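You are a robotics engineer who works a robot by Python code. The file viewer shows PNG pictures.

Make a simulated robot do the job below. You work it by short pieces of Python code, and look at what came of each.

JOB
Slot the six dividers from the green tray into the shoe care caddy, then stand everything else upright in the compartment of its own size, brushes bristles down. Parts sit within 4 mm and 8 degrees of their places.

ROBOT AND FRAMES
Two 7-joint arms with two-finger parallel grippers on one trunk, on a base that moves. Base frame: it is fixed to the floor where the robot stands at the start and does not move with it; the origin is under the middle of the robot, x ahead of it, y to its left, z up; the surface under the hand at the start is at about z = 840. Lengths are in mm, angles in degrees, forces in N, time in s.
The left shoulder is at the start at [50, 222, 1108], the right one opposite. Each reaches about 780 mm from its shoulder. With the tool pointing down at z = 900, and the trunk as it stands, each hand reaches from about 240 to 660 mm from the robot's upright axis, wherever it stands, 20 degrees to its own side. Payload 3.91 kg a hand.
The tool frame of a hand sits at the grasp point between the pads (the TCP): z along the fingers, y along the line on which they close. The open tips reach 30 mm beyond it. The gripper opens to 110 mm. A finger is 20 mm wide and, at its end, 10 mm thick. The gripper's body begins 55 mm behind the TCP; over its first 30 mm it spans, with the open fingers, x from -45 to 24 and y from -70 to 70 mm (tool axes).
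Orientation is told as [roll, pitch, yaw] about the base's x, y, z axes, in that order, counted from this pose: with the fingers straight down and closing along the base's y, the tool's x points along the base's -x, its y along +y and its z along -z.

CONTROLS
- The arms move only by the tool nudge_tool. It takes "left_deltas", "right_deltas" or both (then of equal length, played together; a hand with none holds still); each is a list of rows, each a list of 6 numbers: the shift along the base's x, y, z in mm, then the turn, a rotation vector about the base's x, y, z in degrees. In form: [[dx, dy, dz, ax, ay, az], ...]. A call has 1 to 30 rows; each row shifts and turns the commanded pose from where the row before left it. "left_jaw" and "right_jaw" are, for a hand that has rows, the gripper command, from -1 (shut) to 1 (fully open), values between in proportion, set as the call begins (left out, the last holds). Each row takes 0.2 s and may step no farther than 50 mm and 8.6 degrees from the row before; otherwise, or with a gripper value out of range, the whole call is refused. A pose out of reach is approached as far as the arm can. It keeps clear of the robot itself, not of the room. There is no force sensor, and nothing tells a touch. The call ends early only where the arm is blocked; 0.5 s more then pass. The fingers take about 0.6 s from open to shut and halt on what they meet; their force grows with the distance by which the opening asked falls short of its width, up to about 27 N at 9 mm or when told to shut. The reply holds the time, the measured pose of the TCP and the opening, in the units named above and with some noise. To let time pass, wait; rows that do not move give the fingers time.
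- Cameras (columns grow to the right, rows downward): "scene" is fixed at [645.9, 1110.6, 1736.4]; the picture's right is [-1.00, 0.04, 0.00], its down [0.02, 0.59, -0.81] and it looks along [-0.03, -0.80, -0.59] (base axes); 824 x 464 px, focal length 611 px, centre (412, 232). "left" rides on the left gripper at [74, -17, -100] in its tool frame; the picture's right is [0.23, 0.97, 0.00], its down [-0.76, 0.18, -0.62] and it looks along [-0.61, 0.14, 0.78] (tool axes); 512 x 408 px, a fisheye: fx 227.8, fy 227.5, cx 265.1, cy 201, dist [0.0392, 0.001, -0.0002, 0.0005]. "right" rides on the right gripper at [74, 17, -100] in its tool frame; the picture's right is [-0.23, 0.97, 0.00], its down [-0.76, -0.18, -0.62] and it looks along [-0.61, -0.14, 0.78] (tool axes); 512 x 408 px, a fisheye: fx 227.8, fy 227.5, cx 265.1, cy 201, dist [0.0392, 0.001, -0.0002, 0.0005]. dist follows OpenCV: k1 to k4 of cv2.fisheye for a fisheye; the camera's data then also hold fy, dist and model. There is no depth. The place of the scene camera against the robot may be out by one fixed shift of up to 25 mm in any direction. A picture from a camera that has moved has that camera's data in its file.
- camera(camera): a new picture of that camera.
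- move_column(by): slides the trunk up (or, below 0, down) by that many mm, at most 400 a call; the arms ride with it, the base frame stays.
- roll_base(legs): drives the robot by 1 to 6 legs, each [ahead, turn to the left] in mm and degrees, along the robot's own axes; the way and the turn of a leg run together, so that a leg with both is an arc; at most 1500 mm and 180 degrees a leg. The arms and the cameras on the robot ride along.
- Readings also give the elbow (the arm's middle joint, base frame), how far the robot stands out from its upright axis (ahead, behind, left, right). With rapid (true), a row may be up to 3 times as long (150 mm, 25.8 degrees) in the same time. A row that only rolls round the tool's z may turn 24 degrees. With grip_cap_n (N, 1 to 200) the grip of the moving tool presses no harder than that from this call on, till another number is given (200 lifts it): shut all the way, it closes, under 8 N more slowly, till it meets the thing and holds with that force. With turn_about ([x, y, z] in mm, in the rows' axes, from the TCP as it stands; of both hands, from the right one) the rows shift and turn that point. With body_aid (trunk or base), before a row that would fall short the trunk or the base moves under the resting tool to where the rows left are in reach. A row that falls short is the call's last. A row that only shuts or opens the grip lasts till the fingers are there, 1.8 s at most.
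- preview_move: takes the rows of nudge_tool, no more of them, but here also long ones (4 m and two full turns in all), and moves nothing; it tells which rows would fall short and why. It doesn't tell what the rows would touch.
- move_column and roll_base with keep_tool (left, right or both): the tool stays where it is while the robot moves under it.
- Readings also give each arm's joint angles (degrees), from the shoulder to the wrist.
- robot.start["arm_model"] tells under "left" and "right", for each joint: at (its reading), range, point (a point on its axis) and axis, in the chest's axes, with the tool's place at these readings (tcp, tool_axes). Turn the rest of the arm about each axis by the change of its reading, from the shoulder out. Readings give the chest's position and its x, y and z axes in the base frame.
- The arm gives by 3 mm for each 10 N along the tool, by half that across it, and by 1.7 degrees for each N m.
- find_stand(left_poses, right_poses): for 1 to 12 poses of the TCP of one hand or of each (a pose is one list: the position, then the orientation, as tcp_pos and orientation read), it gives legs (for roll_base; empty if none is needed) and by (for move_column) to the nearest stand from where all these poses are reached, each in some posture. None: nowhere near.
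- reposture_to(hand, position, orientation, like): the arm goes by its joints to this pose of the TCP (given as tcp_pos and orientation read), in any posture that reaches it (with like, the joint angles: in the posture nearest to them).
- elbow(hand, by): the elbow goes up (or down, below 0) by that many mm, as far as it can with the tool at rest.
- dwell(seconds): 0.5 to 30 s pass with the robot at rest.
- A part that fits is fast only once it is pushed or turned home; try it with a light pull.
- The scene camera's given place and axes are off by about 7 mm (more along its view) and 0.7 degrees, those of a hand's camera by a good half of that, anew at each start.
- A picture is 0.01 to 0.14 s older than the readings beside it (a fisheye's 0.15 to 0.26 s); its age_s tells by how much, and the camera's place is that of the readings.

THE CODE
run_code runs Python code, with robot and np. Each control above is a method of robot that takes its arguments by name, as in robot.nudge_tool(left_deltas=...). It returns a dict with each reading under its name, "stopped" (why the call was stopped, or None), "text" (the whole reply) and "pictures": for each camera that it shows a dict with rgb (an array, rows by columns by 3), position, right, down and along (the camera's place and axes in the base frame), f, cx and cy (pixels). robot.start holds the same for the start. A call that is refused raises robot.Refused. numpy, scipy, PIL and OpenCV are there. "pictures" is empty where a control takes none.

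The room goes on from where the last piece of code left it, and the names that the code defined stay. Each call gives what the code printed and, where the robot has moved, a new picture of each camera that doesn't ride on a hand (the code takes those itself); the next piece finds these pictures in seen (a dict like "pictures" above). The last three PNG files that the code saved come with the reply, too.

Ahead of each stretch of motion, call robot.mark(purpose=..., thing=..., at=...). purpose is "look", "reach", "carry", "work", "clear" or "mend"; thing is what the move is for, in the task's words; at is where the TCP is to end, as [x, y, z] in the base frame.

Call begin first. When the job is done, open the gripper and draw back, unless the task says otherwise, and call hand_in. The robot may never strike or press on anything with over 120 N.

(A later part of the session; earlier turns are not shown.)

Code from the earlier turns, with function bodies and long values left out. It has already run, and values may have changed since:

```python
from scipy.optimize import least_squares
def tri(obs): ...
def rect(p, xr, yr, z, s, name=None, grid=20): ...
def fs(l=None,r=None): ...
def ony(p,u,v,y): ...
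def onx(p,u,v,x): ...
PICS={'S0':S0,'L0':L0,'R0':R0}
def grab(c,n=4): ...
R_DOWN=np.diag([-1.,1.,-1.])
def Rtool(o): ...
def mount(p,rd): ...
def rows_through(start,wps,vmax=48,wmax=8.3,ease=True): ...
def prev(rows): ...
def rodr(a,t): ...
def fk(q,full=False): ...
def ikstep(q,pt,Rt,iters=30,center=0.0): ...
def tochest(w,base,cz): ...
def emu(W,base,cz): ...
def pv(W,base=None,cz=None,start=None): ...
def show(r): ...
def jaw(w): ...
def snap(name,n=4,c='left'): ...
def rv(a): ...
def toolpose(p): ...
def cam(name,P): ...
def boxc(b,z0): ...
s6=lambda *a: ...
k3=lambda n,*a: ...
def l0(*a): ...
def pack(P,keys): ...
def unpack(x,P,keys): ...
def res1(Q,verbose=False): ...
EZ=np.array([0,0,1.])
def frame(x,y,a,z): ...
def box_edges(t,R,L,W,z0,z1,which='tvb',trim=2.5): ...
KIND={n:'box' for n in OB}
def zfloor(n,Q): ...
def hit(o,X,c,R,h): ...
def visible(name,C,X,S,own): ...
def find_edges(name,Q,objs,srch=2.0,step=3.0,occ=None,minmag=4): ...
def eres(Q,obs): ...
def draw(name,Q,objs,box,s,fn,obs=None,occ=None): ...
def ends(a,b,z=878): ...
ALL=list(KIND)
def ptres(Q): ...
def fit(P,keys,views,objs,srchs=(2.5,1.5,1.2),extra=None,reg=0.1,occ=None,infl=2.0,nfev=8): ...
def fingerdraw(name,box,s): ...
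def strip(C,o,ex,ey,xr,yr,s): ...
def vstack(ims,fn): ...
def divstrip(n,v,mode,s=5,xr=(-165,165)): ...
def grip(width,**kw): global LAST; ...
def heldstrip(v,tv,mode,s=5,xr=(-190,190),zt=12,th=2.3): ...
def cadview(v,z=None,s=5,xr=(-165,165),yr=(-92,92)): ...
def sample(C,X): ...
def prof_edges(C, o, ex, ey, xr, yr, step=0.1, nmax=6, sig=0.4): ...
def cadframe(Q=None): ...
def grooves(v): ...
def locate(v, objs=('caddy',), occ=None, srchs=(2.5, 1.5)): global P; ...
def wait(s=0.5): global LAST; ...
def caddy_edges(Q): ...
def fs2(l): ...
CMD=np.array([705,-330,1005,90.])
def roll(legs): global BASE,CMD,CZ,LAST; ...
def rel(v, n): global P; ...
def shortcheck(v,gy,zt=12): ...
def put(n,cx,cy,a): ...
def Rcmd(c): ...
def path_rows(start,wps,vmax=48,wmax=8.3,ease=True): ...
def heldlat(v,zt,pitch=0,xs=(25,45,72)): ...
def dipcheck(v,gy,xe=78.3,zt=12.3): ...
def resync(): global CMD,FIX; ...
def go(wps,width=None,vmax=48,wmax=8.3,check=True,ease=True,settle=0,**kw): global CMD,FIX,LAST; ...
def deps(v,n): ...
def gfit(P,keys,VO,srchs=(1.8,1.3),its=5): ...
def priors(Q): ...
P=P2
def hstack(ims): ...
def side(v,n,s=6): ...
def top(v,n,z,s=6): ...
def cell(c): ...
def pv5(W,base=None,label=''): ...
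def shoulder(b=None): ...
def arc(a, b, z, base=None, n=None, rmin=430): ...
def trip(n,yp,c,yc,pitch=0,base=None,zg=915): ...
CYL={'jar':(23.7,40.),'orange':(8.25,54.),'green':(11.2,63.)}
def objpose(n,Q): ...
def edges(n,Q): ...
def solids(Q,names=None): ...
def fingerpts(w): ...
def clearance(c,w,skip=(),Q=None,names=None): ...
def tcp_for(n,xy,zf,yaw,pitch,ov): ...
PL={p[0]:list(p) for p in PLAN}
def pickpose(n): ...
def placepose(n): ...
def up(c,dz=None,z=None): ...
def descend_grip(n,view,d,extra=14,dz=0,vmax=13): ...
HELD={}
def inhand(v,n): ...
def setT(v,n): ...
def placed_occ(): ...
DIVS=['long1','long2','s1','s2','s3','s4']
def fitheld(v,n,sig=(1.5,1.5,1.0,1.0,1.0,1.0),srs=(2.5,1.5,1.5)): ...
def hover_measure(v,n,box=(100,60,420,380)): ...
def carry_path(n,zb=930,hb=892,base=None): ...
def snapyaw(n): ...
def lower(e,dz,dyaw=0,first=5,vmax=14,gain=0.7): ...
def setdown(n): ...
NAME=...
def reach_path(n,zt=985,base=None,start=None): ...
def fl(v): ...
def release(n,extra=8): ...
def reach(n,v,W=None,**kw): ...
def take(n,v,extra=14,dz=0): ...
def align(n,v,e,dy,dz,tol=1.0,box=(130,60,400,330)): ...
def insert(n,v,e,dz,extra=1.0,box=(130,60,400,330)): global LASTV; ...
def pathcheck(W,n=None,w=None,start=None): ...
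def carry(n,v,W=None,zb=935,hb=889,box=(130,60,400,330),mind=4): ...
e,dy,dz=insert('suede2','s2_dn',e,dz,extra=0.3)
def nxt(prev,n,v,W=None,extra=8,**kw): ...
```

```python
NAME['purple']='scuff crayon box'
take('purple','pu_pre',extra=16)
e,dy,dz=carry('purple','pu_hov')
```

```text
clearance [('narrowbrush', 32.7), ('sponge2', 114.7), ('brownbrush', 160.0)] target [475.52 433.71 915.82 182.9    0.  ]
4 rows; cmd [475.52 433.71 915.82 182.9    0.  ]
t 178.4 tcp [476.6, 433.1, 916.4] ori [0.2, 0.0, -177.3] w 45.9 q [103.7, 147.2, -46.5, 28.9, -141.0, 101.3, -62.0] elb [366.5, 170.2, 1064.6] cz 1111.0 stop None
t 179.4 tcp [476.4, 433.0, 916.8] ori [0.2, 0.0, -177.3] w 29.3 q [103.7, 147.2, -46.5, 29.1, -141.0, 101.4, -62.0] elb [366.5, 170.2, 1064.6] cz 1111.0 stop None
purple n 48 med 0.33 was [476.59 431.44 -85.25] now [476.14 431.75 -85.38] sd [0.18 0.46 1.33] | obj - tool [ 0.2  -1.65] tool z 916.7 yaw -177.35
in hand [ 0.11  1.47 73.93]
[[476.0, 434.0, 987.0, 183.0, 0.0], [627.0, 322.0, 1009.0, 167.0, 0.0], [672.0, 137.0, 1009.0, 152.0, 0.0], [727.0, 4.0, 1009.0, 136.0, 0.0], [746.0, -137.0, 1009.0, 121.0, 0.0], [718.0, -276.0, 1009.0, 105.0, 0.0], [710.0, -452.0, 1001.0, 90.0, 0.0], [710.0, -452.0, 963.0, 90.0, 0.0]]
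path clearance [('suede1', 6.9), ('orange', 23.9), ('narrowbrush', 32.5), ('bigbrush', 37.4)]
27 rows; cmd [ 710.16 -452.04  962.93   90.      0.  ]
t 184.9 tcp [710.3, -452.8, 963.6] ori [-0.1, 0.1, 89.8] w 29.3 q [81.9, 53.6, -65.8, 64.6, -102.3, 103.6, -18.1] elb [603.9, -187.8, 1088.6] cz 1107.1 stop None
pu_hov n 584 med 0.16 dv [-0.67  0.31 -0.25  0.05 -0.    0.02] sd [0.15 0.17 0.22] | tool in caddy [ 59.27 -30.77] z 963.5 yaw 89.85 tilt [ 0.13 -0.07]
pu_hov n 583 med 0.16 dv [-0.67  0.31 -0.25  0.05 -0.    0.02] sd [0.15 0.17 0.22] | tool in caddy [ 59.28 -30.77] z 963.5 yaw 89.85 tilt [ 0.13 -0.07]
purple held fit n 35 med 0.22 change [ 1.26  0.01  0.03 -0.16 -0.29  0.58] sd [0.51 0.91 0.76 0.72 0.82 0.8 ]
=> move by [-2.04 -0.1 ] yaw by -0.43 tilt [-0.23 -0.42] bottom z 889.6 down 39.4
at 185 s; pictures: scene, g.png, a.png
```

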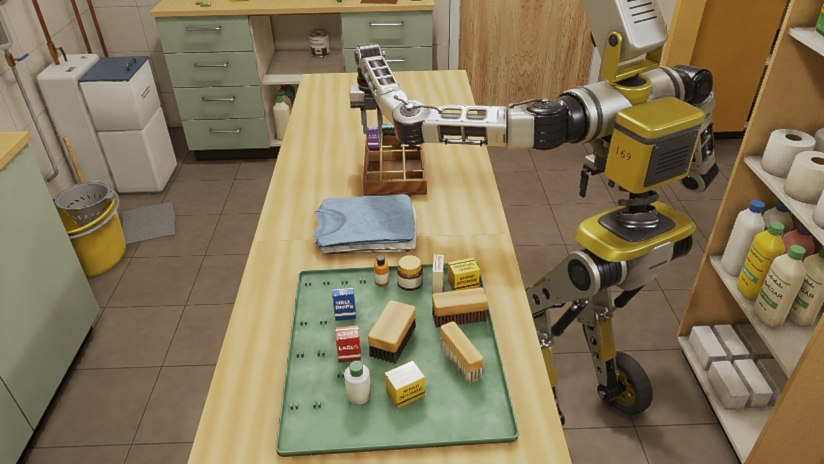

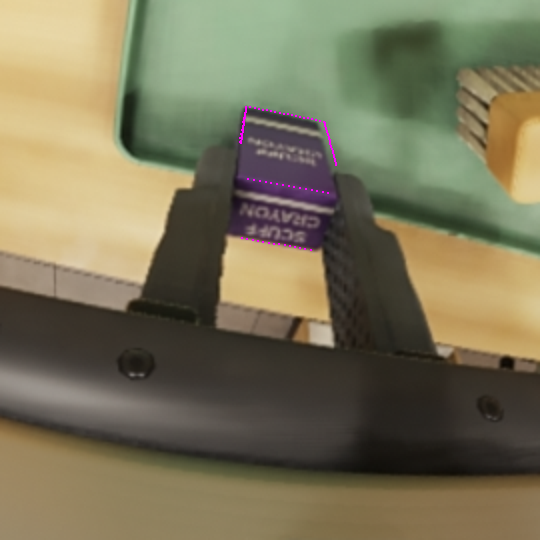

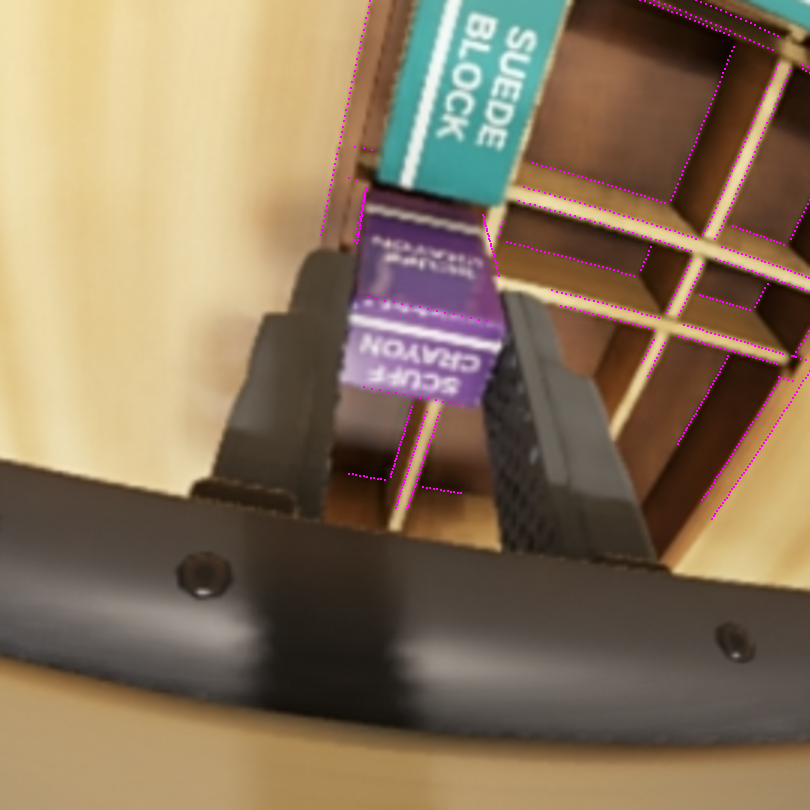

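```python
P['purple'][3]=30.2; HELD['purple'][0][1]=0
_snapyaw=snapyaw
def snapyaw(n):
    _snapyaw(n); o,R=HELD[n]; o=o.copy(); o[1]=0; HELD[n]=(o,R)
def descend_grip(n,view,d,extra=14,dz=0,vmax=13):
    _,c,yp,yc,pit,w,ov=PL[n]
    tt,Rt=cam(view,P)['tool']; g=pickpose(n)
    tgt=CMD.copy(); tgt[:3]+=g[:3]-tt; tgt[2]+=dz
    print('clearance',clearance(g,min(110,w+extra),skip=[n]),'target',tgt)
    mid=tgt.copy(); mid[2]=CMD[2]-0.4*(CMD[2]-tgt[2])
    go([mid,tgt],width=min(110,w+extra),vmax=vmax)
def lower(e,dz,dyaw=0,first=5,vmax=14,gain=0.7):
    a=CMD.copy(); a[:2]+=gain*np.array(e); a[2]-=first*0.4; a[3]+=dyaw
    b=a.copy(); b[2]=CMD[2]-dz
    go([a,b],vmax=vmax,settle=2)
e,dy,dz=align('purple','pu_hov',e,dy,dz)
e,dy,dz=insert('purple','pu_dn',e,dz,extra=0.5)
```

```text
3 rows; cmd [ 708.42 -452.13  959.93   90.      0.  ]
t 185.6 tcp [710.8, -451.6, 959.5] ori [-0.1, 0.1, 89.8] w 29.3 q [81.5, 53.8, -65.9, 65.0, -102.2, 103.2, -17.8] elb [609.0, -192.0, 1086.4] cz 1107.1 stop None
pu_hov_c0 n 586 med 0.16 dv [-0.18 -0.38 -0.21  0.03  0.    0.07] sd [0.15 0.17 0.22] | tool in caddy [ 58.45 -30.77] z 960.4 yaw 89.92 tilt [ 0.09 -0.06]
pu_hov_c0 n 586 med 0.16 dv [-0.18 -0.38 -0.21  0.03  0.    0.07] sd [0.15 0.17 0.22] | tool in caddy [ 58.45 -30.77] z 960.4 yaw 89.92 tilt [ 0.09 -0.06]
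purple held fit n 37 med 0.22 change [ 0.33  0.11 -0.09 -0.12 -0.16  0.4 ] sd [0.51 0.97 0.77 0.76 0.82 0.82]
=> move by [-1.7  -0.21] yaw by -0.32 tilt [-0.18 -0.25] bottom z 886.4 down 36.1
3 rows; cmd [ 706.98 -452.3   959.93   90.      0.  ]
t 186.3 tcp [708.8, -452.6, 960.8] ori [-0.1, 0.1, 89.8] w 29.3 q [81.4, 53.7, -65.8, 65.4, -102.1, 103.2, -17.4] elb [609.0, -192.0, 1086.4] cz 1107.1 stop None
pu_hov_c1 n 597 med 0.18 dv [ 0.   -0.48 -0.42  0.03 -0.01  0.03] sd [0.15 0.16 0.22] | tool in caddy [ 56.13 -31.86] z 960.4 yaw 89.87 tilt [ 0.15 -0.04]
pu_hov_c1 n 599 med 0.18 dv [-0.   -0.48 -0.42  0.04 -0.01  0.03] sd [0.15 0.16 0.22] | tool in caddy [ 56.13 -31.85] z 960.4 yaw 89.87 tilt [ 0.16 -0.04]
purple held fit n 37 med 0.21 change [ 0.88  0.06  0.08 -0.08 -0.12  0.47] sd [0.55 0.95 0.78 0.75 0.83 0.81]
=> move by [-0.01  0.91] yaw by -0.35 tilt [-0.12 -0.28] bottom z 886.6 down 36.3
6 rows; cmd [ 706.98 -451.85  923.1    90.      0.  ]
t 187.6 tcp [708.4, -452.9, 925.3] ori [-0.1, 0.1, 89.8] w 29.3 q [77.2, 54.2, -66.4, 66.0, -102.3, 98.7, -17.3] elb [607.2, -188.1, 1076.0] cz 1107.1 stop None
pu_dn n 581 med 0.16 dv [ 0.05  0.12 -0.02  0.02  0.02  0.06] sd [0.11 0.11 0.18] | tool in caddy [ 56.53 -31.59] z 924.7 yaw 89.88 tilt [ 0.1  -0.08]
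pu_dn n 581 med 0.16 dv [ 0.05  0.12 -0.02  0.02  0.02  0.06] sd [0.11 0.11 0.18] | tool in caddy [ 56.53 -31.59] z 924.7 yaw 89.88 tilt [ 0.1  -0.08]
purple held fit n 26 med 0.17 change [ 0.13  0.07 -0.02 -0.08 -0.14  0.29] sd [1.73 1.12 0.84 0.83 0.93 0.81]
=> move by [0.41 0.68] yaw by -0.17 tilt [-0.15 -0.24] bottom z 850.8 down 0.5
at 188 s; pictures: scene, a.png
```

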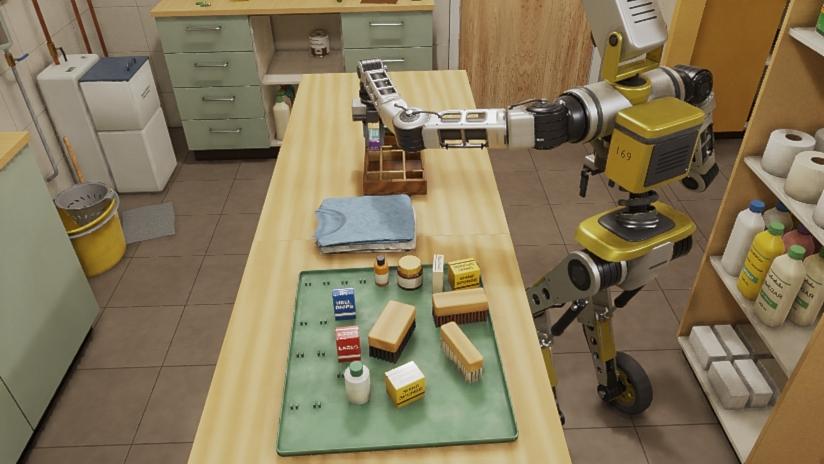

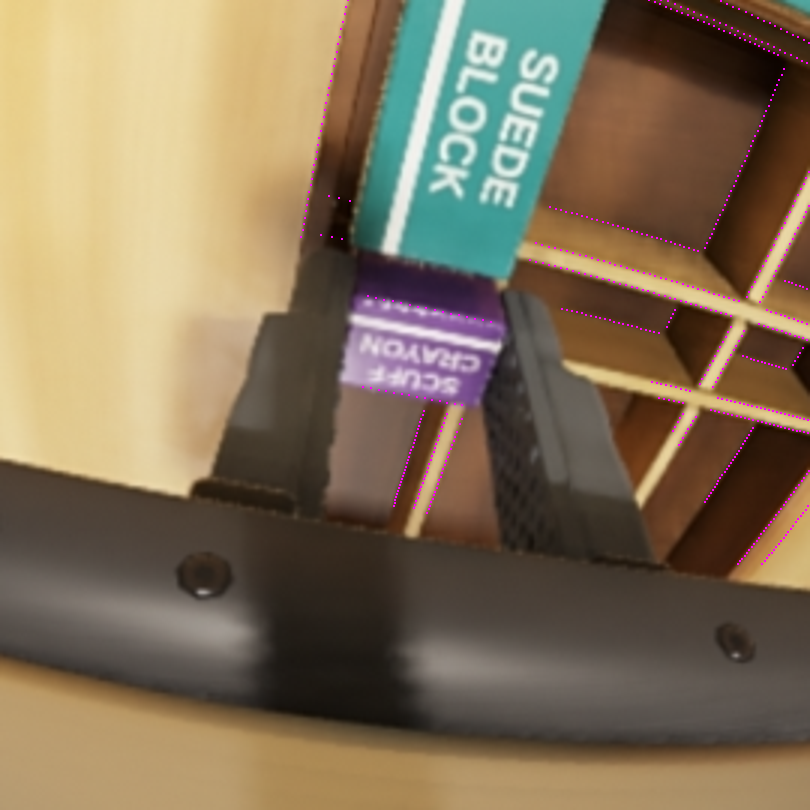

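```python
d=nxt('purple','heel','he_pre')
```

```text
heel every row is in reach
release clearance [('suede1', 6.8), ('caddy', 11.0), ('long2', 14.7)]
t 188.6 tcp [707.4, -453.2, 923.2] ori [-0.1, 0.1, 89.8] w 37.4 q [77.1, 54.3, -66.4, 66.1, -102.3, 98.5, -17.2] elb [605.0, -188.4, 1073.4] cz 1107.0 stop None
path clearance [('purple', 2.6), ('suede1', 7.4), ('heel', 22.0), ('orange', 49.7)]
[[707.0, -452.0, 962.0, 90.0, 0.0], [721.0, -280.0, 985.0, 91.0, 0.0], [746.0, -141.0, 985.0, 92.0, 0.0], [743.0, 2.0, 985.0, 94.0, 0.0], [758.0, 187.0, 976.0, 95.0, 0.0], [758.0, 187.0, 964.0, 95.0, 0.0]]
18 rows; cmd [757.95 187.1  963.7   95.     0.  ]
t 192.3 tcp [758.5, 185.6, 965.2] ori [0.0, -0.1, 94.6] w 37.4 q [79.6, 125.1, -82.6, 53.5, -84.6, 92.7, -92.8] elb [477.4, 127.9, 1140.2] cz 1109.6 stop None
heel n 67 med 0.17 was [757.95 187.1    5.  ] now [757.98 186.95   5.04] sd [0.24 0.16 0.82] | obj - tool [-0.86  1.31] tool z 965.0 yaw 94.65
at 192 s; pictures: scene, a.png
```

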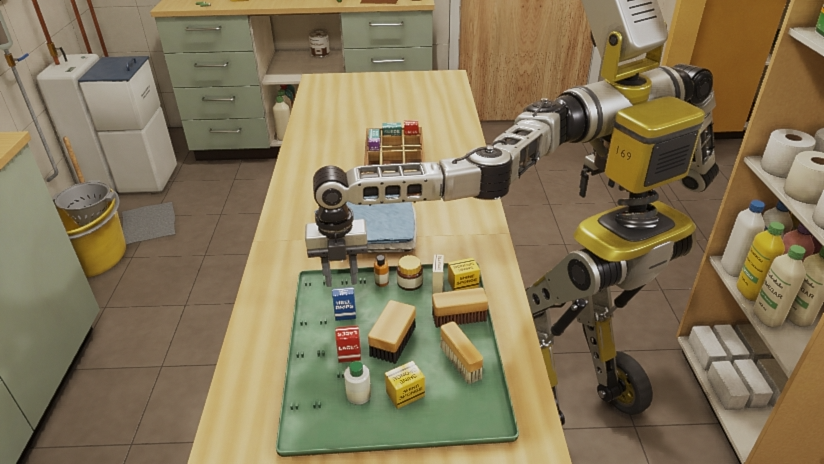

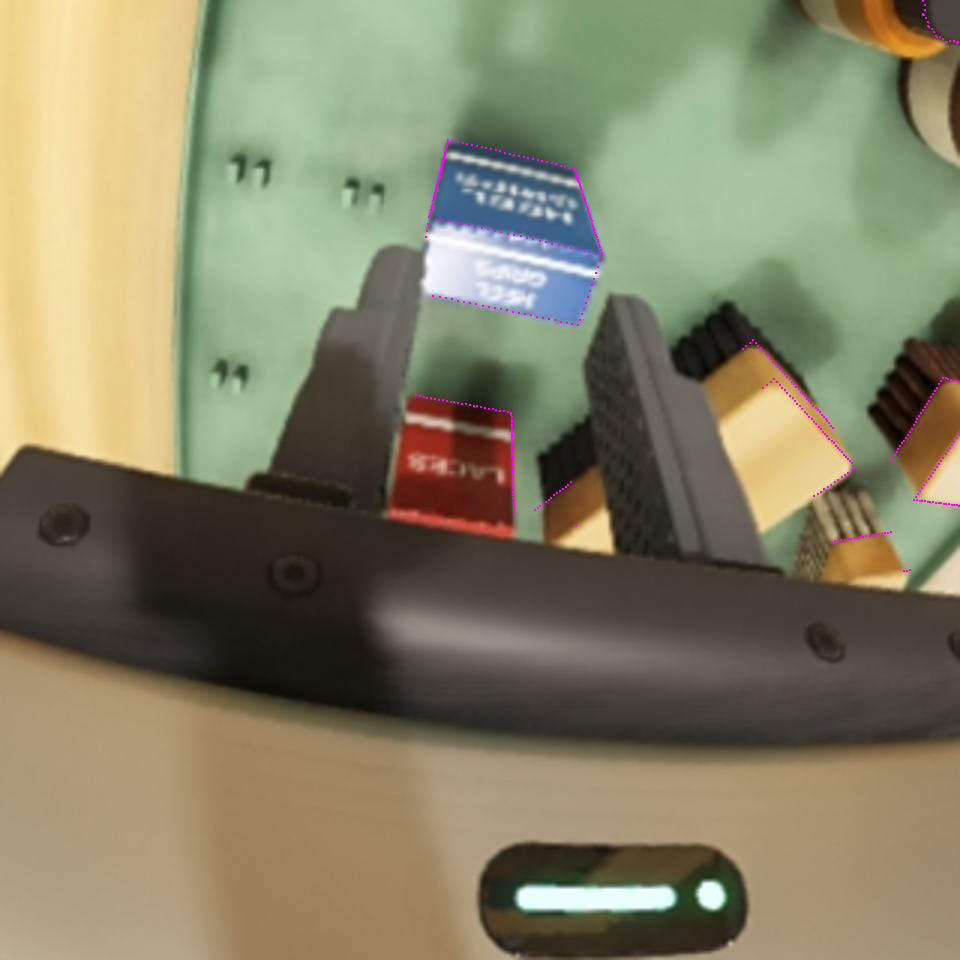

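```python
take('heel','he_pre')
e,dy,dz=carry('heel','he_hov',zb=932)
```

```text
clearance [('bigbrush', 47.7), ('orange', 78.3), ('laces2', 81.6)] target [757.09 188.42 922.35  95.     0.  ]
5 rows; cmd [757.09 188.42 922.35  95.     0.  ]
t 193.8 tcp [757.6, 185.9, 922.4] ori [0.1, -0.1, 95.1] w 55.2 q [87.4, 125.3, -90.8, 54.5, -87.2, 88.6, -92.0] elb [476.8, 130.5, 1119.7] cz 1112.3 stop None
t 194.7 tcp [757.6, 185.9, 922.2] ori [0.1, -0.1, 95.1] w 41.2 q [87.4, 125.3, -90.9, 54.5, -87.2, 88.5, -92.0] elb [476.8, 130.5, 1119.7] cz 1112.3 stop None
heel n 72 med 0.24 was [757.98 186.95   5.04] now [757.7  186.23   4.92] sd [0.29 0.12 0.68] | obj - tool [-0.17 -0.39] tool z 922.2 yaw 95.13
in hand [ 0.46  0.16 79.39]
[[757.0, 188.0, 989.0, 95.0, 0.0], [733.0, -18.0, 1011.0, 94.0, 0.0], [743.0, -175.0, 1011.0, 92.0, 0.0], [695.0, -325.0, 1011.0, 91.0, 0.0], [600.0, -452.0, 1003.0, 90.0, 0.0], [600.0, -452.0, 968.0, 90.0, 0.0]]
path clearance [('orange', 31.5), ('purple', 47.0), ('suede1', 64.6), ('bigbrush', 64.9)]
21 rows; cmd [ 600.49 -451.63  968.39   90.      0.  ]
t 199.0 tcp [599.4, -451.1, 968.8] ori [-0.2, 0.0, 90.0] w 41.2 q [82.5, 57.6, -70.2, 91.1, -94.0, 103.6, 6.1] elb [610.4, -172.3, 1092.3] cz 1108.4 stop None
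he_hov n 638 med 0.22 dv [ 0.76 -0.91 -0.81  0.04  0.01  0.13] sd [0.17 0.17 0.21] | tool in caddy [-51.04 -30.53] z 968.2 yaw 90.20 tilt [0.18 0.07]
he_hov n 635 med 0.22 dv [ 0.75 -0.91 -0.81  0.04  0.    0.13] sd [0.17 0.17 0.21] | tool in caddy [-51.05 -30.53] z 968.2 yaw 90.20 tilt [0.18 0.07]
heel held fit n 74 med 0.19 change [ 0.93 -0.51  0.86 -0.06 -0.37  0.03] sd [0.38 0.29 0.62 0.26 0.64 0.58]
=> move by [-1.13  0.36] yaw by -0.23 tilt [ 0.01 -0.55] bottom z 889.7 down 39.4
at 199 s; pictures: scene, g.png, a.png
```

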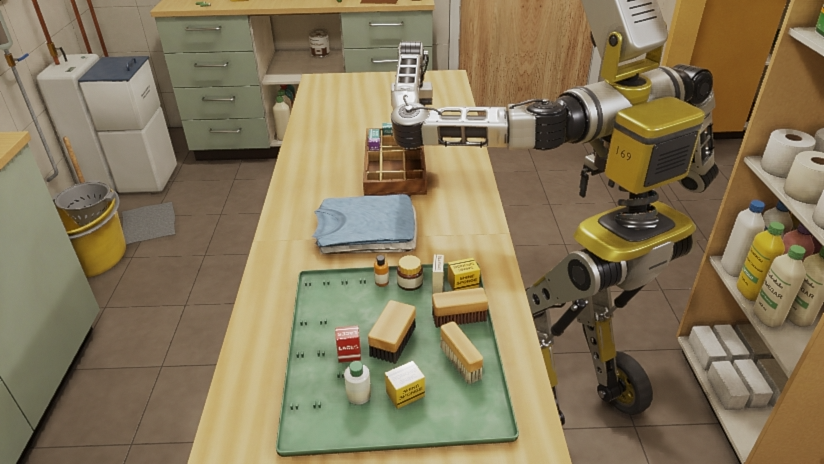

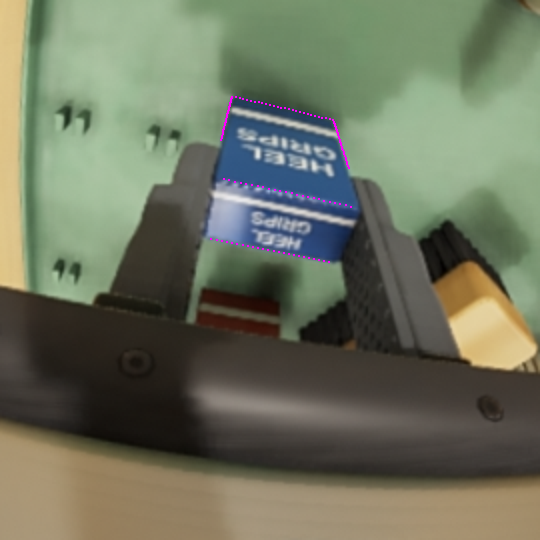

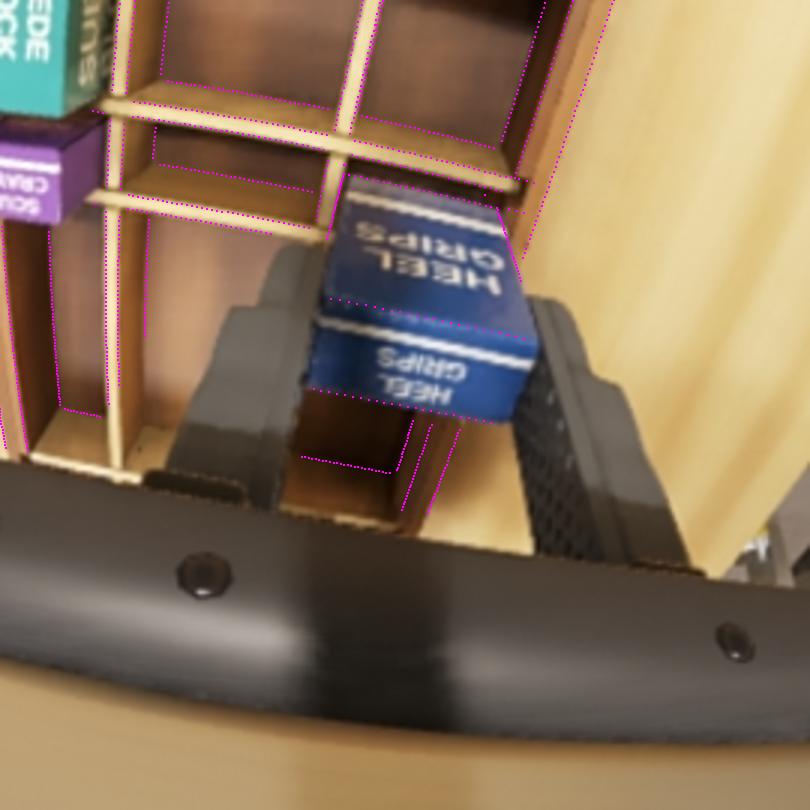

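```python
e,dy,dz=insert('heel','he_dn',e,dz,extra=0.3)
for yaw,pit,ov in [(-30,-10,11),(-30,-10,9),(-45,-10,10),(0,-12,10),(-45,-8,10),(-45,-6,10),(-45,0,10),(-20,-8,9)]:
    c=tcp_for('orange',cell('C5'),P['zc'][0],yaw,pit,ov)
    print(yaw,pit,ov,np.round(c,1),clearance(c,16.5,skip=['orange']),clearance(c,24,skip=['orange']))
    pv5([up(CMD,z=990),up(c,z=1005),c],label='   ')
```

```text
6 rows; cmd [ 599.93 -451.45  928.66   90.      0.  ]
t 200.3 tcp [601.3, -451.6, 930.2] ori [-0.1, 0.0, 90.0] w 41.2 q [78.2, 58.1, -71.5, 91.7, -96.1, 98.7, 5.9] elb [609.4, -164.0, 1078.6] cz 1108.4 stop None
he_dn n 601 med 0.20 dv [-0.63 -0.6  -0.77  0.02  0.01  0.02] sd [0.12 0.12 0.15] | tool in caddy [-50.84 -30.93] z 930.1 yaw 90.10 tilt [0.16 0.11]
he_dn n 602 med 0.20 dv [-0.63 -0.6  -0.76  0.02  0.01  0.02] sd [0.12 0.12 0.15] | tool in caddy [-50.84 -30.93] z 930.1 yaw 90.10 tilt [0.16 0.11]
heel held fit n 50 med 0.31 change [ 0.56  0.07  0.92  0.46 -0.05  0.39] sd [0.7  1.03 0.72 0.74 0.87 0.74]
=> move by [-0.94  0.13] yaw by -0.49 tilt [ 0.57 -0.2 ] bottom z 851.6 down 1.3
-30 -10 11 [ 705.  -547.3  937.1  -30.   -10. ] [('suede1', 3.2), ('suede2', 5.7), ('caddy', 22.6)] [('suede1', 0.6), ('suede2', 3.9), ('caddy', 22.1)]
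    every row is in reach
-30 -10 9 [ 704.8 -547.2  939.1  -30.   -10. ] [('suede1', 4.1), ('suede2', 6.2), ('caddy', 24.6)] [('suede1', 2.6), ('suede2', 4.6), ('caddy', 24.1)]
    every row is in reach
-45 -10 10 [ 705.6 -546.3  938.1  -45.   -10. ] [('suede2', 3.6), ('suede1', 4.6), ('caddy', 24.8)] [('suede2', 1.8), ('suede1', 2.3), ('caddy', 24.1)]
    every row is in reach
0 -12 10 [ 703.4 -549.4  937.9    0.   -12. ] [('suede1', 5.3), ('suede2', 14.0), ('caddy', 22.7)] [('suede1', 1.9), ('suede2', 14.0), ('caddy', 22.7)]
    every row is in reach
-45 -8 10 [ 706.2 -546.9  938.3  -45.    -8. ] [('suede2', 3.7), ('suede1', 4.5), ('caddy', 24.9)] [('suede2', 2.1), ('suede1', 2.5), ('caddy', 24.4)]
    every row is in reach
-45 -6 10 [ 706.8 -547.6  938.4  -45.    -6. ] [('suede2', 3.8), ('suede1', 4.6), ('caddy', 25.0)] [('suede2', 2.5), ('suede1', 2.7), ('caddy', 24.6)]
    every row is in reach
-45 0 10 [ 708.6 -549.4  938.5  -45.     0. ] [('suede2', 4.3), ('suede1', 4.9), ('caddy', 24.8)] [('suede1', 3.5), ('suede2', 3.5), ('caddy', 24.8)]
    every row is in reach
-20 -8 9 [ 705.3 -548.2  939.3  -20.    -8. ] [('suede1', 4.3), ('suede2', 8.2), ('caddy', 24.5)] [('suede1', 3.0), ('suede2', 7.4), ('caddy', 24.4)]
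    every row is in reach
at 200 s; pictures: scene, a.png
```

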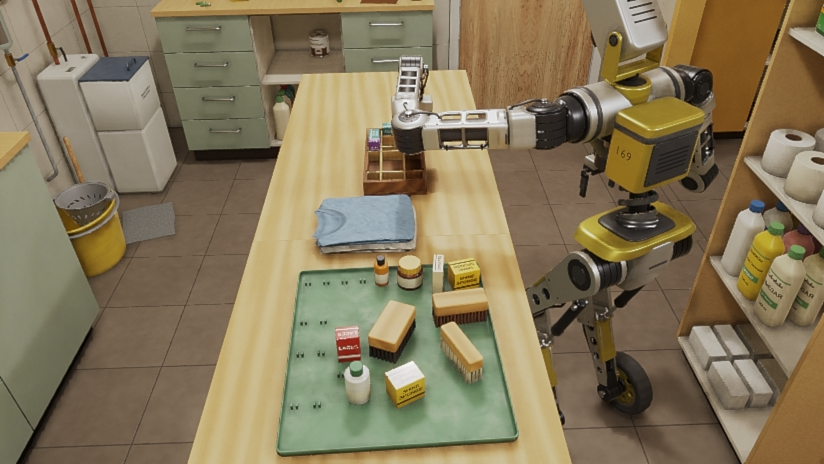

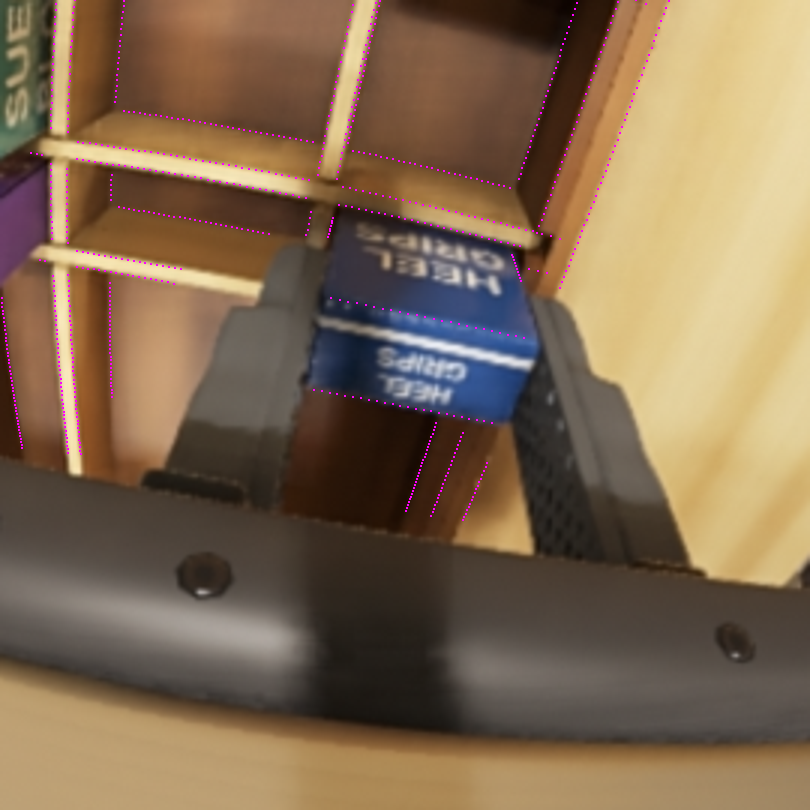

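```python
PL['orange']=['orange','C5',55,-45,-5,16.5,10.5]
g=pickpose('orange'); q=placepose('orange')
print(clearance(g,32,skip=['orange']),clearance(q,16.5,skip=['orange']),clearance(q,23,skip=['orange']))
W=reach_path('orange'); a=up(g,z=985); b=up(q,z=1010)
ok=pv5(W+[g,a]+arc(a,b,1020)+[b,q],label='whole trip')
if ok: d=nxt('heel','orange','or_pre')
```

```text
[('jar', 10.0), ('wax', 77.8), ('bigbrush', 92.1)] [('suede2', 3.5), ('suede1', 4.4), ('caddy', 24.5)] [('suede2', 2.2), ('suede1', 2.6), ('caddy', 24.2)]
whole trip every row is in reach
orange every row is in reach
release clearance [('caddy', 16.3), ('long1', 20.0), ('s4', 20.0)]
t 200.9 tcp [600.7, -452.5, 928.8] ori [-0.1, 0.0, 90.0] w 50.1 q [78.1, 58.1, -71.5, 91.7, -96.2, 98.6, 5.9] elb [609.4, -164.0, 1078.6] cz 1108.3 stop None
path clearance [('heel', 2.5), ('orange', 27.5), ('jar', 35.6), ('purple', 50.1)]
[[600.0, -451.0, 964.0, 90.0, 0.0], [690.0, -335.0, 985.0, 81.0, -1.0], [737.0, -197.0, 985.0, 72.0, -2.0], [734.0, -52.0, 985.0, 64.0, -4.0], [683.0, 83.0, 975.0, 55.0, -5.0], [683.0, 83.0, 963.0, 55.0, -5.0]]
17 rows; cmd [683.48  82.56 963.01  55.    -5.  ]
t 204.4 tcp [683.9, 81.0, 964.3] ori [-0.1, -5.0, 55.0] w 50.1 q [86.0, 140.7, -81.9, 100.0, -90.9, 93.8, -102.0] elb [401.0, 161.2, 1125.9] cz 1108.8 stop None
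orange n 17 med 0.20 was [684.71  84.33  -0.  ] now [685.75  85.94  -0.  ] sd [0.28 0.35 3.  ] | obj - tool [1.61 3.9 ] tool z 964.7 yaw 55.01
at 204 s; pictures: scene, a.png
```

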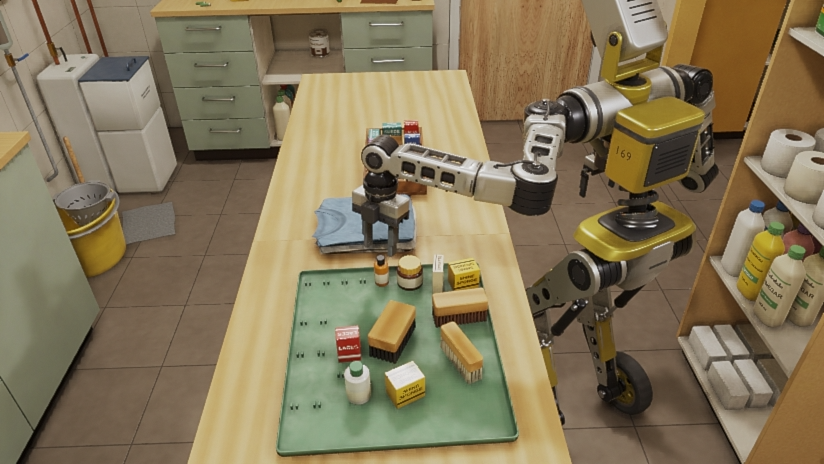

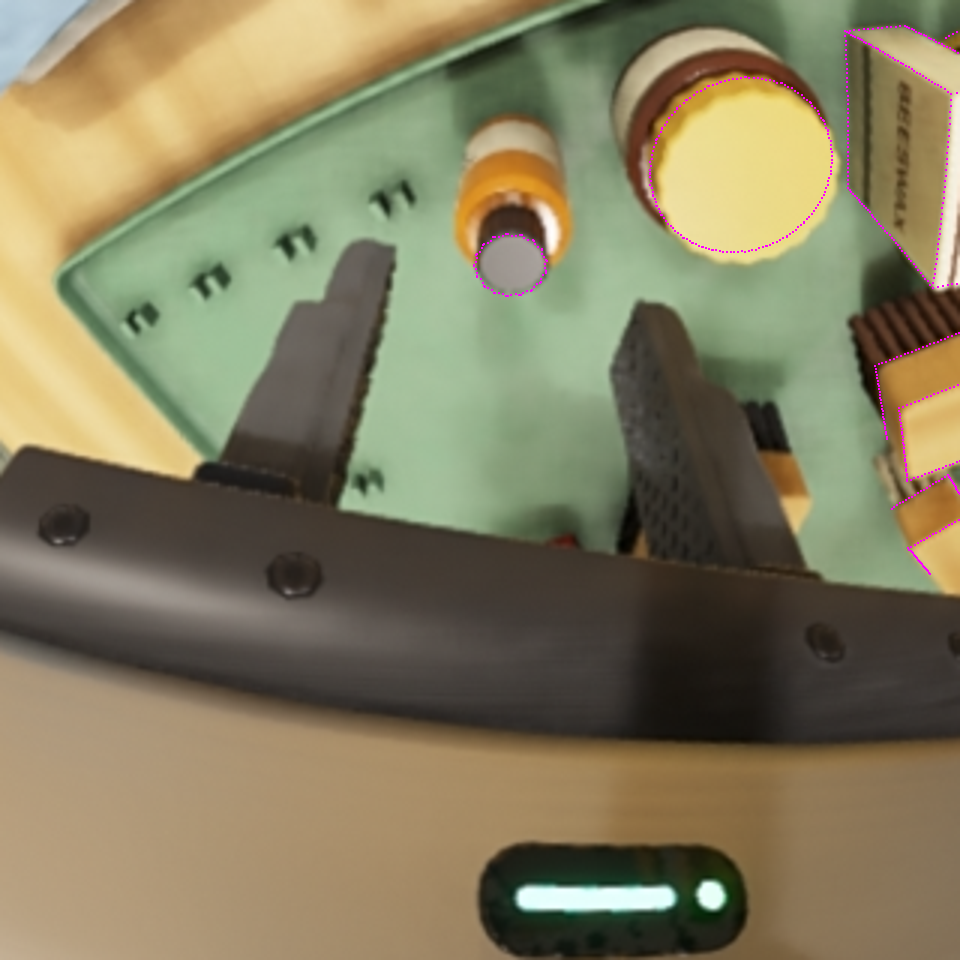

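```python
print(CYL)
views=[k for k in PICS if PICS[k]['name']=='left']
print(views)
def fitcyl(n,views,sr=(3,2,1.5)):
    for s_ in sr:
        obs=[]
        for v in views:
            o=find_edges(v,P,[n],s_,occ=[n])
            if o and len(o[0][2])>=0.6*int(2*np.pi*CYL[n][0]/3): obs+=o
        vs=[o[0] for o in obs]
        def f(x):
            Q=dict(P); Q[n]=np.r_[x[:2],P[n][2:5],x[2]]; 
            for i,v in enumerate(vs): Q['v_'+v]=np.r_[P.get('v_'+v,np.zeros(6))[:3]+x[3+3*i:6+3*i],P.get('v_'+v,np.zeros(6))[3:]]
            e=eres(Q,obs); e=np.sign(e)*np.sqrt(np.log1p(e**2)); return np.r_[e/2,x[3:]/0.7]
        s=least_squares(f,np.r_[P[n][:2],P[n][5],np.zeros(3*len(vs))]); P[n]=np.r_[s.x[:2],P[n][2:5],s.x[2]]
    sd=np.sqrt(np.diag(np.linalg.inv(s.jac.T@s.jac)))[:3]
    print(n,vs,P[n],'sd',sd)
for n in ('orange','jar','green'):
    try: fitcyl(n,views)
    except Exception as ex: print(n,ex)
draw('or_pre',P,['orange','jar'],(230,50,400,180),6,'/tmp/a.png',occ=['orange','jar'])
```

```text
{'jar': (23.7, 40.0), 'orange': (8.25, 54.0), 'green': (11.2, 63.0)}
['L0', 'L1', 'L2', 'L3', 'L4', 'L5', 'L6', 'L7', 'L8', 'L9', 'L10', 'L11', 'L12', 'L13', 'L14', 'L15', 'L16', 'L17', 'L18', 'L19', 'L20', 'L21', 'L22', 'L23', 'L24', 'L25', 'L26', 'L27', 'L28', 'L29', 'L30', 'L31', 'L32', 'L33', 'L34', 'L35', 'L36', 'L37', 'L38', 'L39', 'L40', 'L41', 'L42', 'L43', 'L44', 'L45', 'L46', 'la_pre', 'la_grip', 'la_hov', 'la_hov2', 'la_dn', 's1_pre', 's1_pre_g', 's1_hov', 's1_hov_c0', 's1_dn', 's2_pre', 's2_pre_g', 's2_hov', 's2_dn', 'pu_pre', 'pu_pre_g', 'pu_hov', 'pu_hov_c0', 'pu_hov_c1', 'pu_dn', 'he_pre', 'he_pre_g', 'he_hov', 'he_dn', 'or_pre']
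orange ['L2', 'L3', 'L15', 'L36', 'L38', 'L42', 'L43', 'la_pre', 'la_grip', 'he_pre', 'he_pre_g', 'or_pre'] [684.8   84.34  -0.    30.    30.    69.56] sd [0.31 0.26 0.38]
jar ['L15', 'L16', 'la_pre', 'la_grip', 'he_pre', 'he_pre_g', 'or_pre'] [623.01  87.97  -0.    56.    56.    56.31] sd [0.31 0.29 0.37]
green ['L4', 'L5', 'L6'] [723.27 386.29   0.    42.    42.    75.44] sd [0.44 0.77 0.96]
at 204 s; pictures: a.png
```

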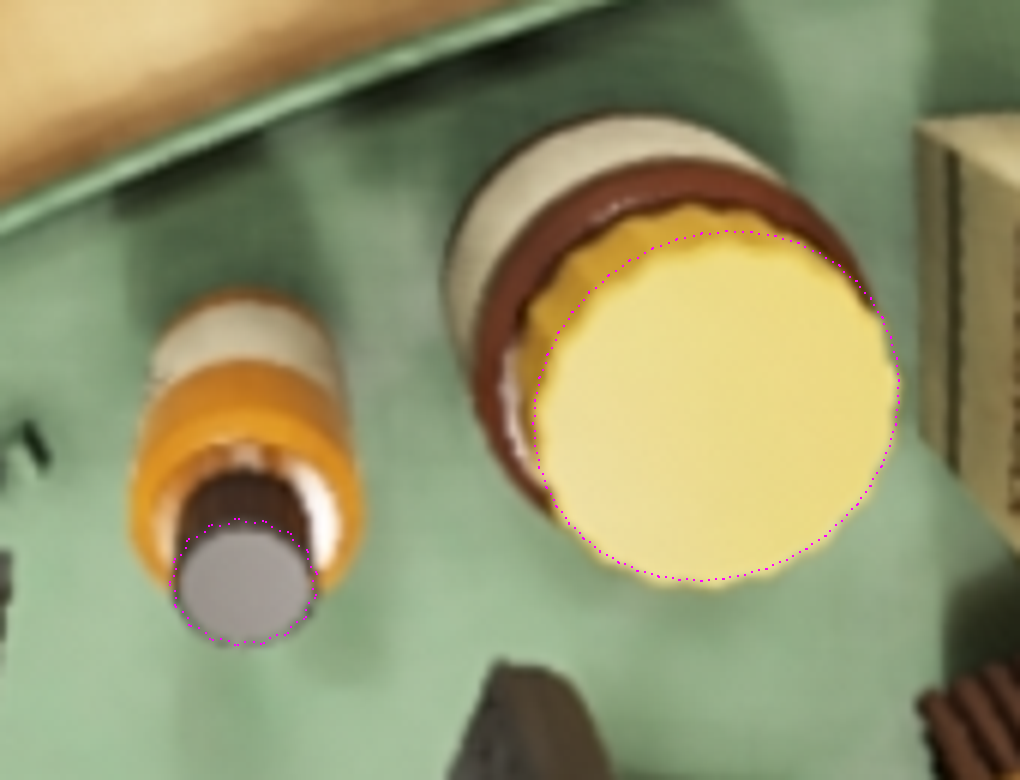

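```python
_edges0=edges
SIL=[None]; BODYH={'orange':44.,'jar':34.,'green':50.}
def edges(n,Q):
    E=_edges0(n,Q)
    if KIND[n]!='cyl': return E
    b=Q[n]; t,R=objpose(n,Q); r=b[3]/2; N=int(2*np.pi*r/5); X=[]
    for a in np.arange(N)*2*np.pi/N:
        u=np.array([np.cos(a),np.sin(a),0]); w=np.array([-u[1],u[0],0]); c=u*r+EZ*0.7; X.append((c-3.5*w,c+3.5*w,u,-EZ))
    if SIL[0] is not None:
        c=R.T@(SIL[0]-t); d=np.linalg.norm(c[:2]); a0=np.arctan2(c[1],c[0]); da=np.arccos(min(1,r/d))
        for s in (1,-1):
            u=np.array([np.cos(a0+s*da),np.sin(a0+s*da),0]); X.append((u*r+EZ*3,u*r+EZ*BODYH[n],EZ,EZ))
    X=np.array(X)@R.T; X[:,:2]+=t
    return np.concatenate([E,X])
P['green']=np.array([723.5,388.4,0,42,42,77.5])
SIL[0]=cam('or_pre',P)['position']
def fitcyl1(v,n,fitH=True):
    SIL[0]=cam(v,P)['position']; b0=P[n].copy()
    for s_ in (3,2,1.5):
        obs=find_edges(v,P,[n],s_,occ=ALL)
        def f(x):
            Q=dict(P); Q[n]=np.r_[x[:2],P[n][2:5],x[2]]; e=eres(Q,obs); e=np.sign(e)*np.sqrt(np.log1p(e**2)); return np.r_[e/2,(x-b0[[0,1,5]])/[3,3,1.5]]
        s=least_squares(f,P[n][[0,1,5]]); P[n]=np.r_[s.x[:2],P[n][2:5],s.x[2]]
    print(n,len(obs[0][2]),b0,P[n],np.sqrt(np.diag(np.linalg.inv(s.jac.T@s.jac))))
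fitcyl1('or_pre','orange'); fitcyl1('or_pre','jar')
draw('or_pre',P,['orange','jar'],(230,50,400,180),6,'/tmp/a.png',occ=['orange','jar'])
```

```text
orange 31 [684.8   84.34  -0.    30.    30.    69.56] [685.45  86.09  -0.    30.    30.    68.72] [0.33 0.53 1.01]
jar 62 [623.01  87.97  -0.    56.    56.    56.31] [622.91  89.93  -0.    56.    56.    54.86] [0.2  0.27 0.54]
at 204 s; pictures: a.png
```

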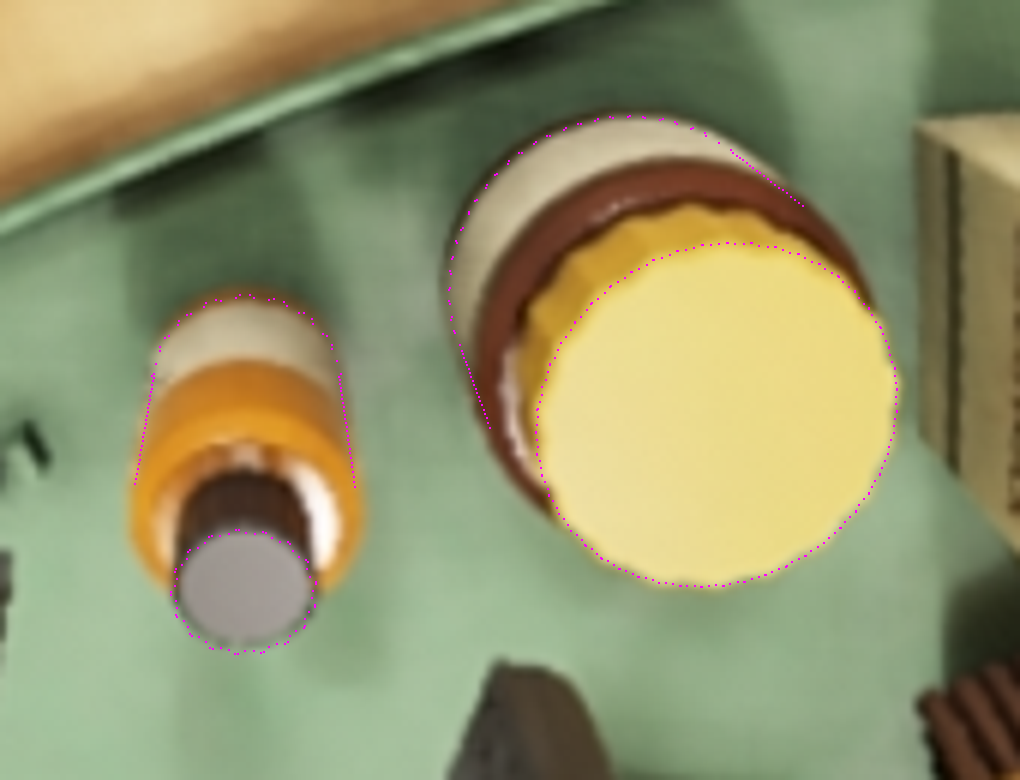

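```python
_snap0=snap
def snap(name,n=4,c='left'):
    p=_snap0(name,n,c); SIL[0]=cam(name,P)['position']; return p
P['orange']=np.array([685.1,85.2,0,30,30,69.4]); P['jar']=np.array([623.0,89.0,0,56,56,55.5])
take('orange','or_pre',extra=14)
draw('or_pre_g',P,['orange'],(230,90,370,230),6,'/tmp/a.png',occ=['orange'])
```

```text
clearance [('jar', 12.3), ('wax', 78.9), ('bigbrush', 91.9)] target [683.2   83.96 929.93  55.    -5.  ]
4 rows; cmd [683.2   83.96 929.93  55.    -5.  ]
t 205.6 tcp [683.9, 83.3, 930.0] ori [-0.1, -5.1, 55.0] w 30.0 q [87.4, 140.8, -88.1, 100.2, -92.9, 88.8, -101.9] elb [403.6, 161.9, 1119.6] cz 1108.8 stop None
t 206.2 tcp [684.0, 83.2, 930.1] ori [-0.1, -5.1, 55.0] w 16.8 q [87.4, 140.9, -88.1, 100.2, -92.9, 88.8, -101.9] elb [403.6, 161.9, 1119.6] cz 1108.8 stop None
orange n 26 med 0.38 was [685.1  85.2   0. ] now [683.97  84.48  -0.08] sd [0.28 0.35 2.98] | obj - tool [-0.44  1.29] tool z 930.4 yaw 54.99
in hand [ 6.92  1.29 87.28]
at 206 s; pictures: scene, g.png, a.png
```

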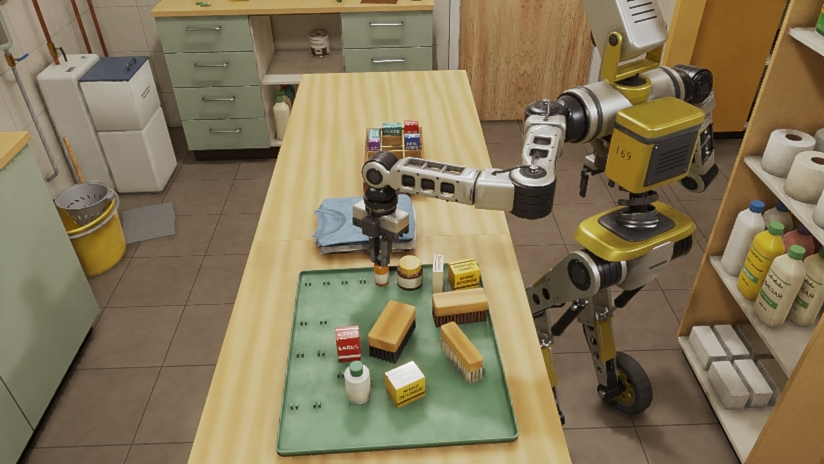

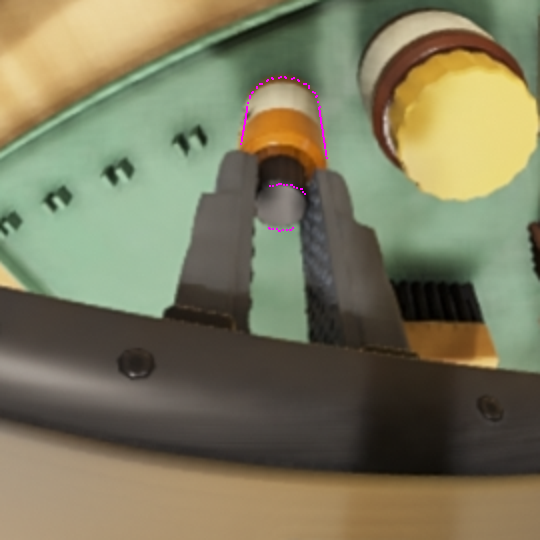

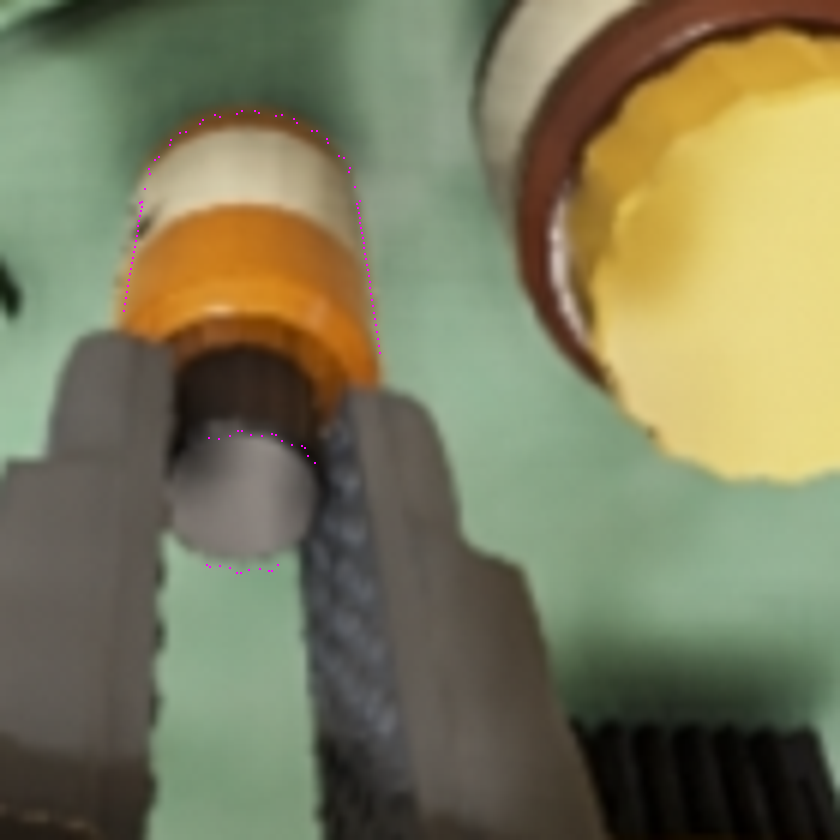

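```python
fitcyl1('or_pre_g','orange')
t_,Rt=cam('or_pre_g',P)['tool']; o,R=objpose('orange',P); HELD['orange']=(Rt.T@(o-t_),Rt.T@R); print(HELD['orange'][0])
draw('or_pre_g',P,['orange'],(230,90,370,230),5,'/tmp/g.png',occ=['orange'])
e,dy,dz=carry('orange','or_hov',zb=930,box=(200,60,400,260))
```

```text
orange 27 [683.97  84.48  -0.08  30.    30.    69.4 ] [684.35  85.16  -0.08  30.    30.    68.41] [0.35 0.65 1.  ]
[ 6.15  1.36 87.35]
[[683.0, 84.0, 996.0, 55.0, -5.0], [740.0, -47.0, 1018.0, 30.0, -5.0], [741.0, -190.0, 1018.0, 5.0, -5.0], [698.0, -328.0, 1018.0, -20.0, -5.0], [707.0, -549.0, 1010.0, -45.0, -5.0], [707.0, -549.0, 977.0, -45.0, -5.0]]
path clearance [('suede2', 6.7), ('suede1', 7.8), ('jar', 16.9), ('purple', 19.0)]
20 rows; cmd [ 706.62 -549.31  976.55  -45.     -5.  ]
t 210.3 tcp [708.2, -551.8, 977.6] ori [0.0, -5.3, -44.9] w 16.8 q [87.6, 33.0, -64.3, 38.1, -112.7, 98.1, -159.5] elb [562.7, -288.5, 1108.7] cz 1111.2 stop None
or_hov n 459 med 0.23 dv [-1.12 -0.18 -0.19  0.12 -0.06 -0.08] sd [0.19 0.18 0.24] | tool in caddy [  54.99 -130.86] z 977.9 yaw -45.01 tilt [ 3.78 -3.64]
or_hov n 459 med 0.23 dv [-1.12 -0.18 -0.19  0.12 -0.06 -0.08] sd [0.19 0.18 0.24] | tool in caddy [  54.99 -130.86] z 977.9 yaw -45.01 tilt [ 3.78 -3.64]
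orange held fit n 25 med 0.26 change [-0.92  1.02 -0.13  0.28  0.27  0.  ] sd [0.63 0.41 0.83 0.67 0.7  1.  ]
=> move by [0.75 1.79] yaw by 0.00 tilt [ 0.3  -0.02] bottom z 890.2 down 40.0
at 210 s; pictures: scene, g.png, a.png
```

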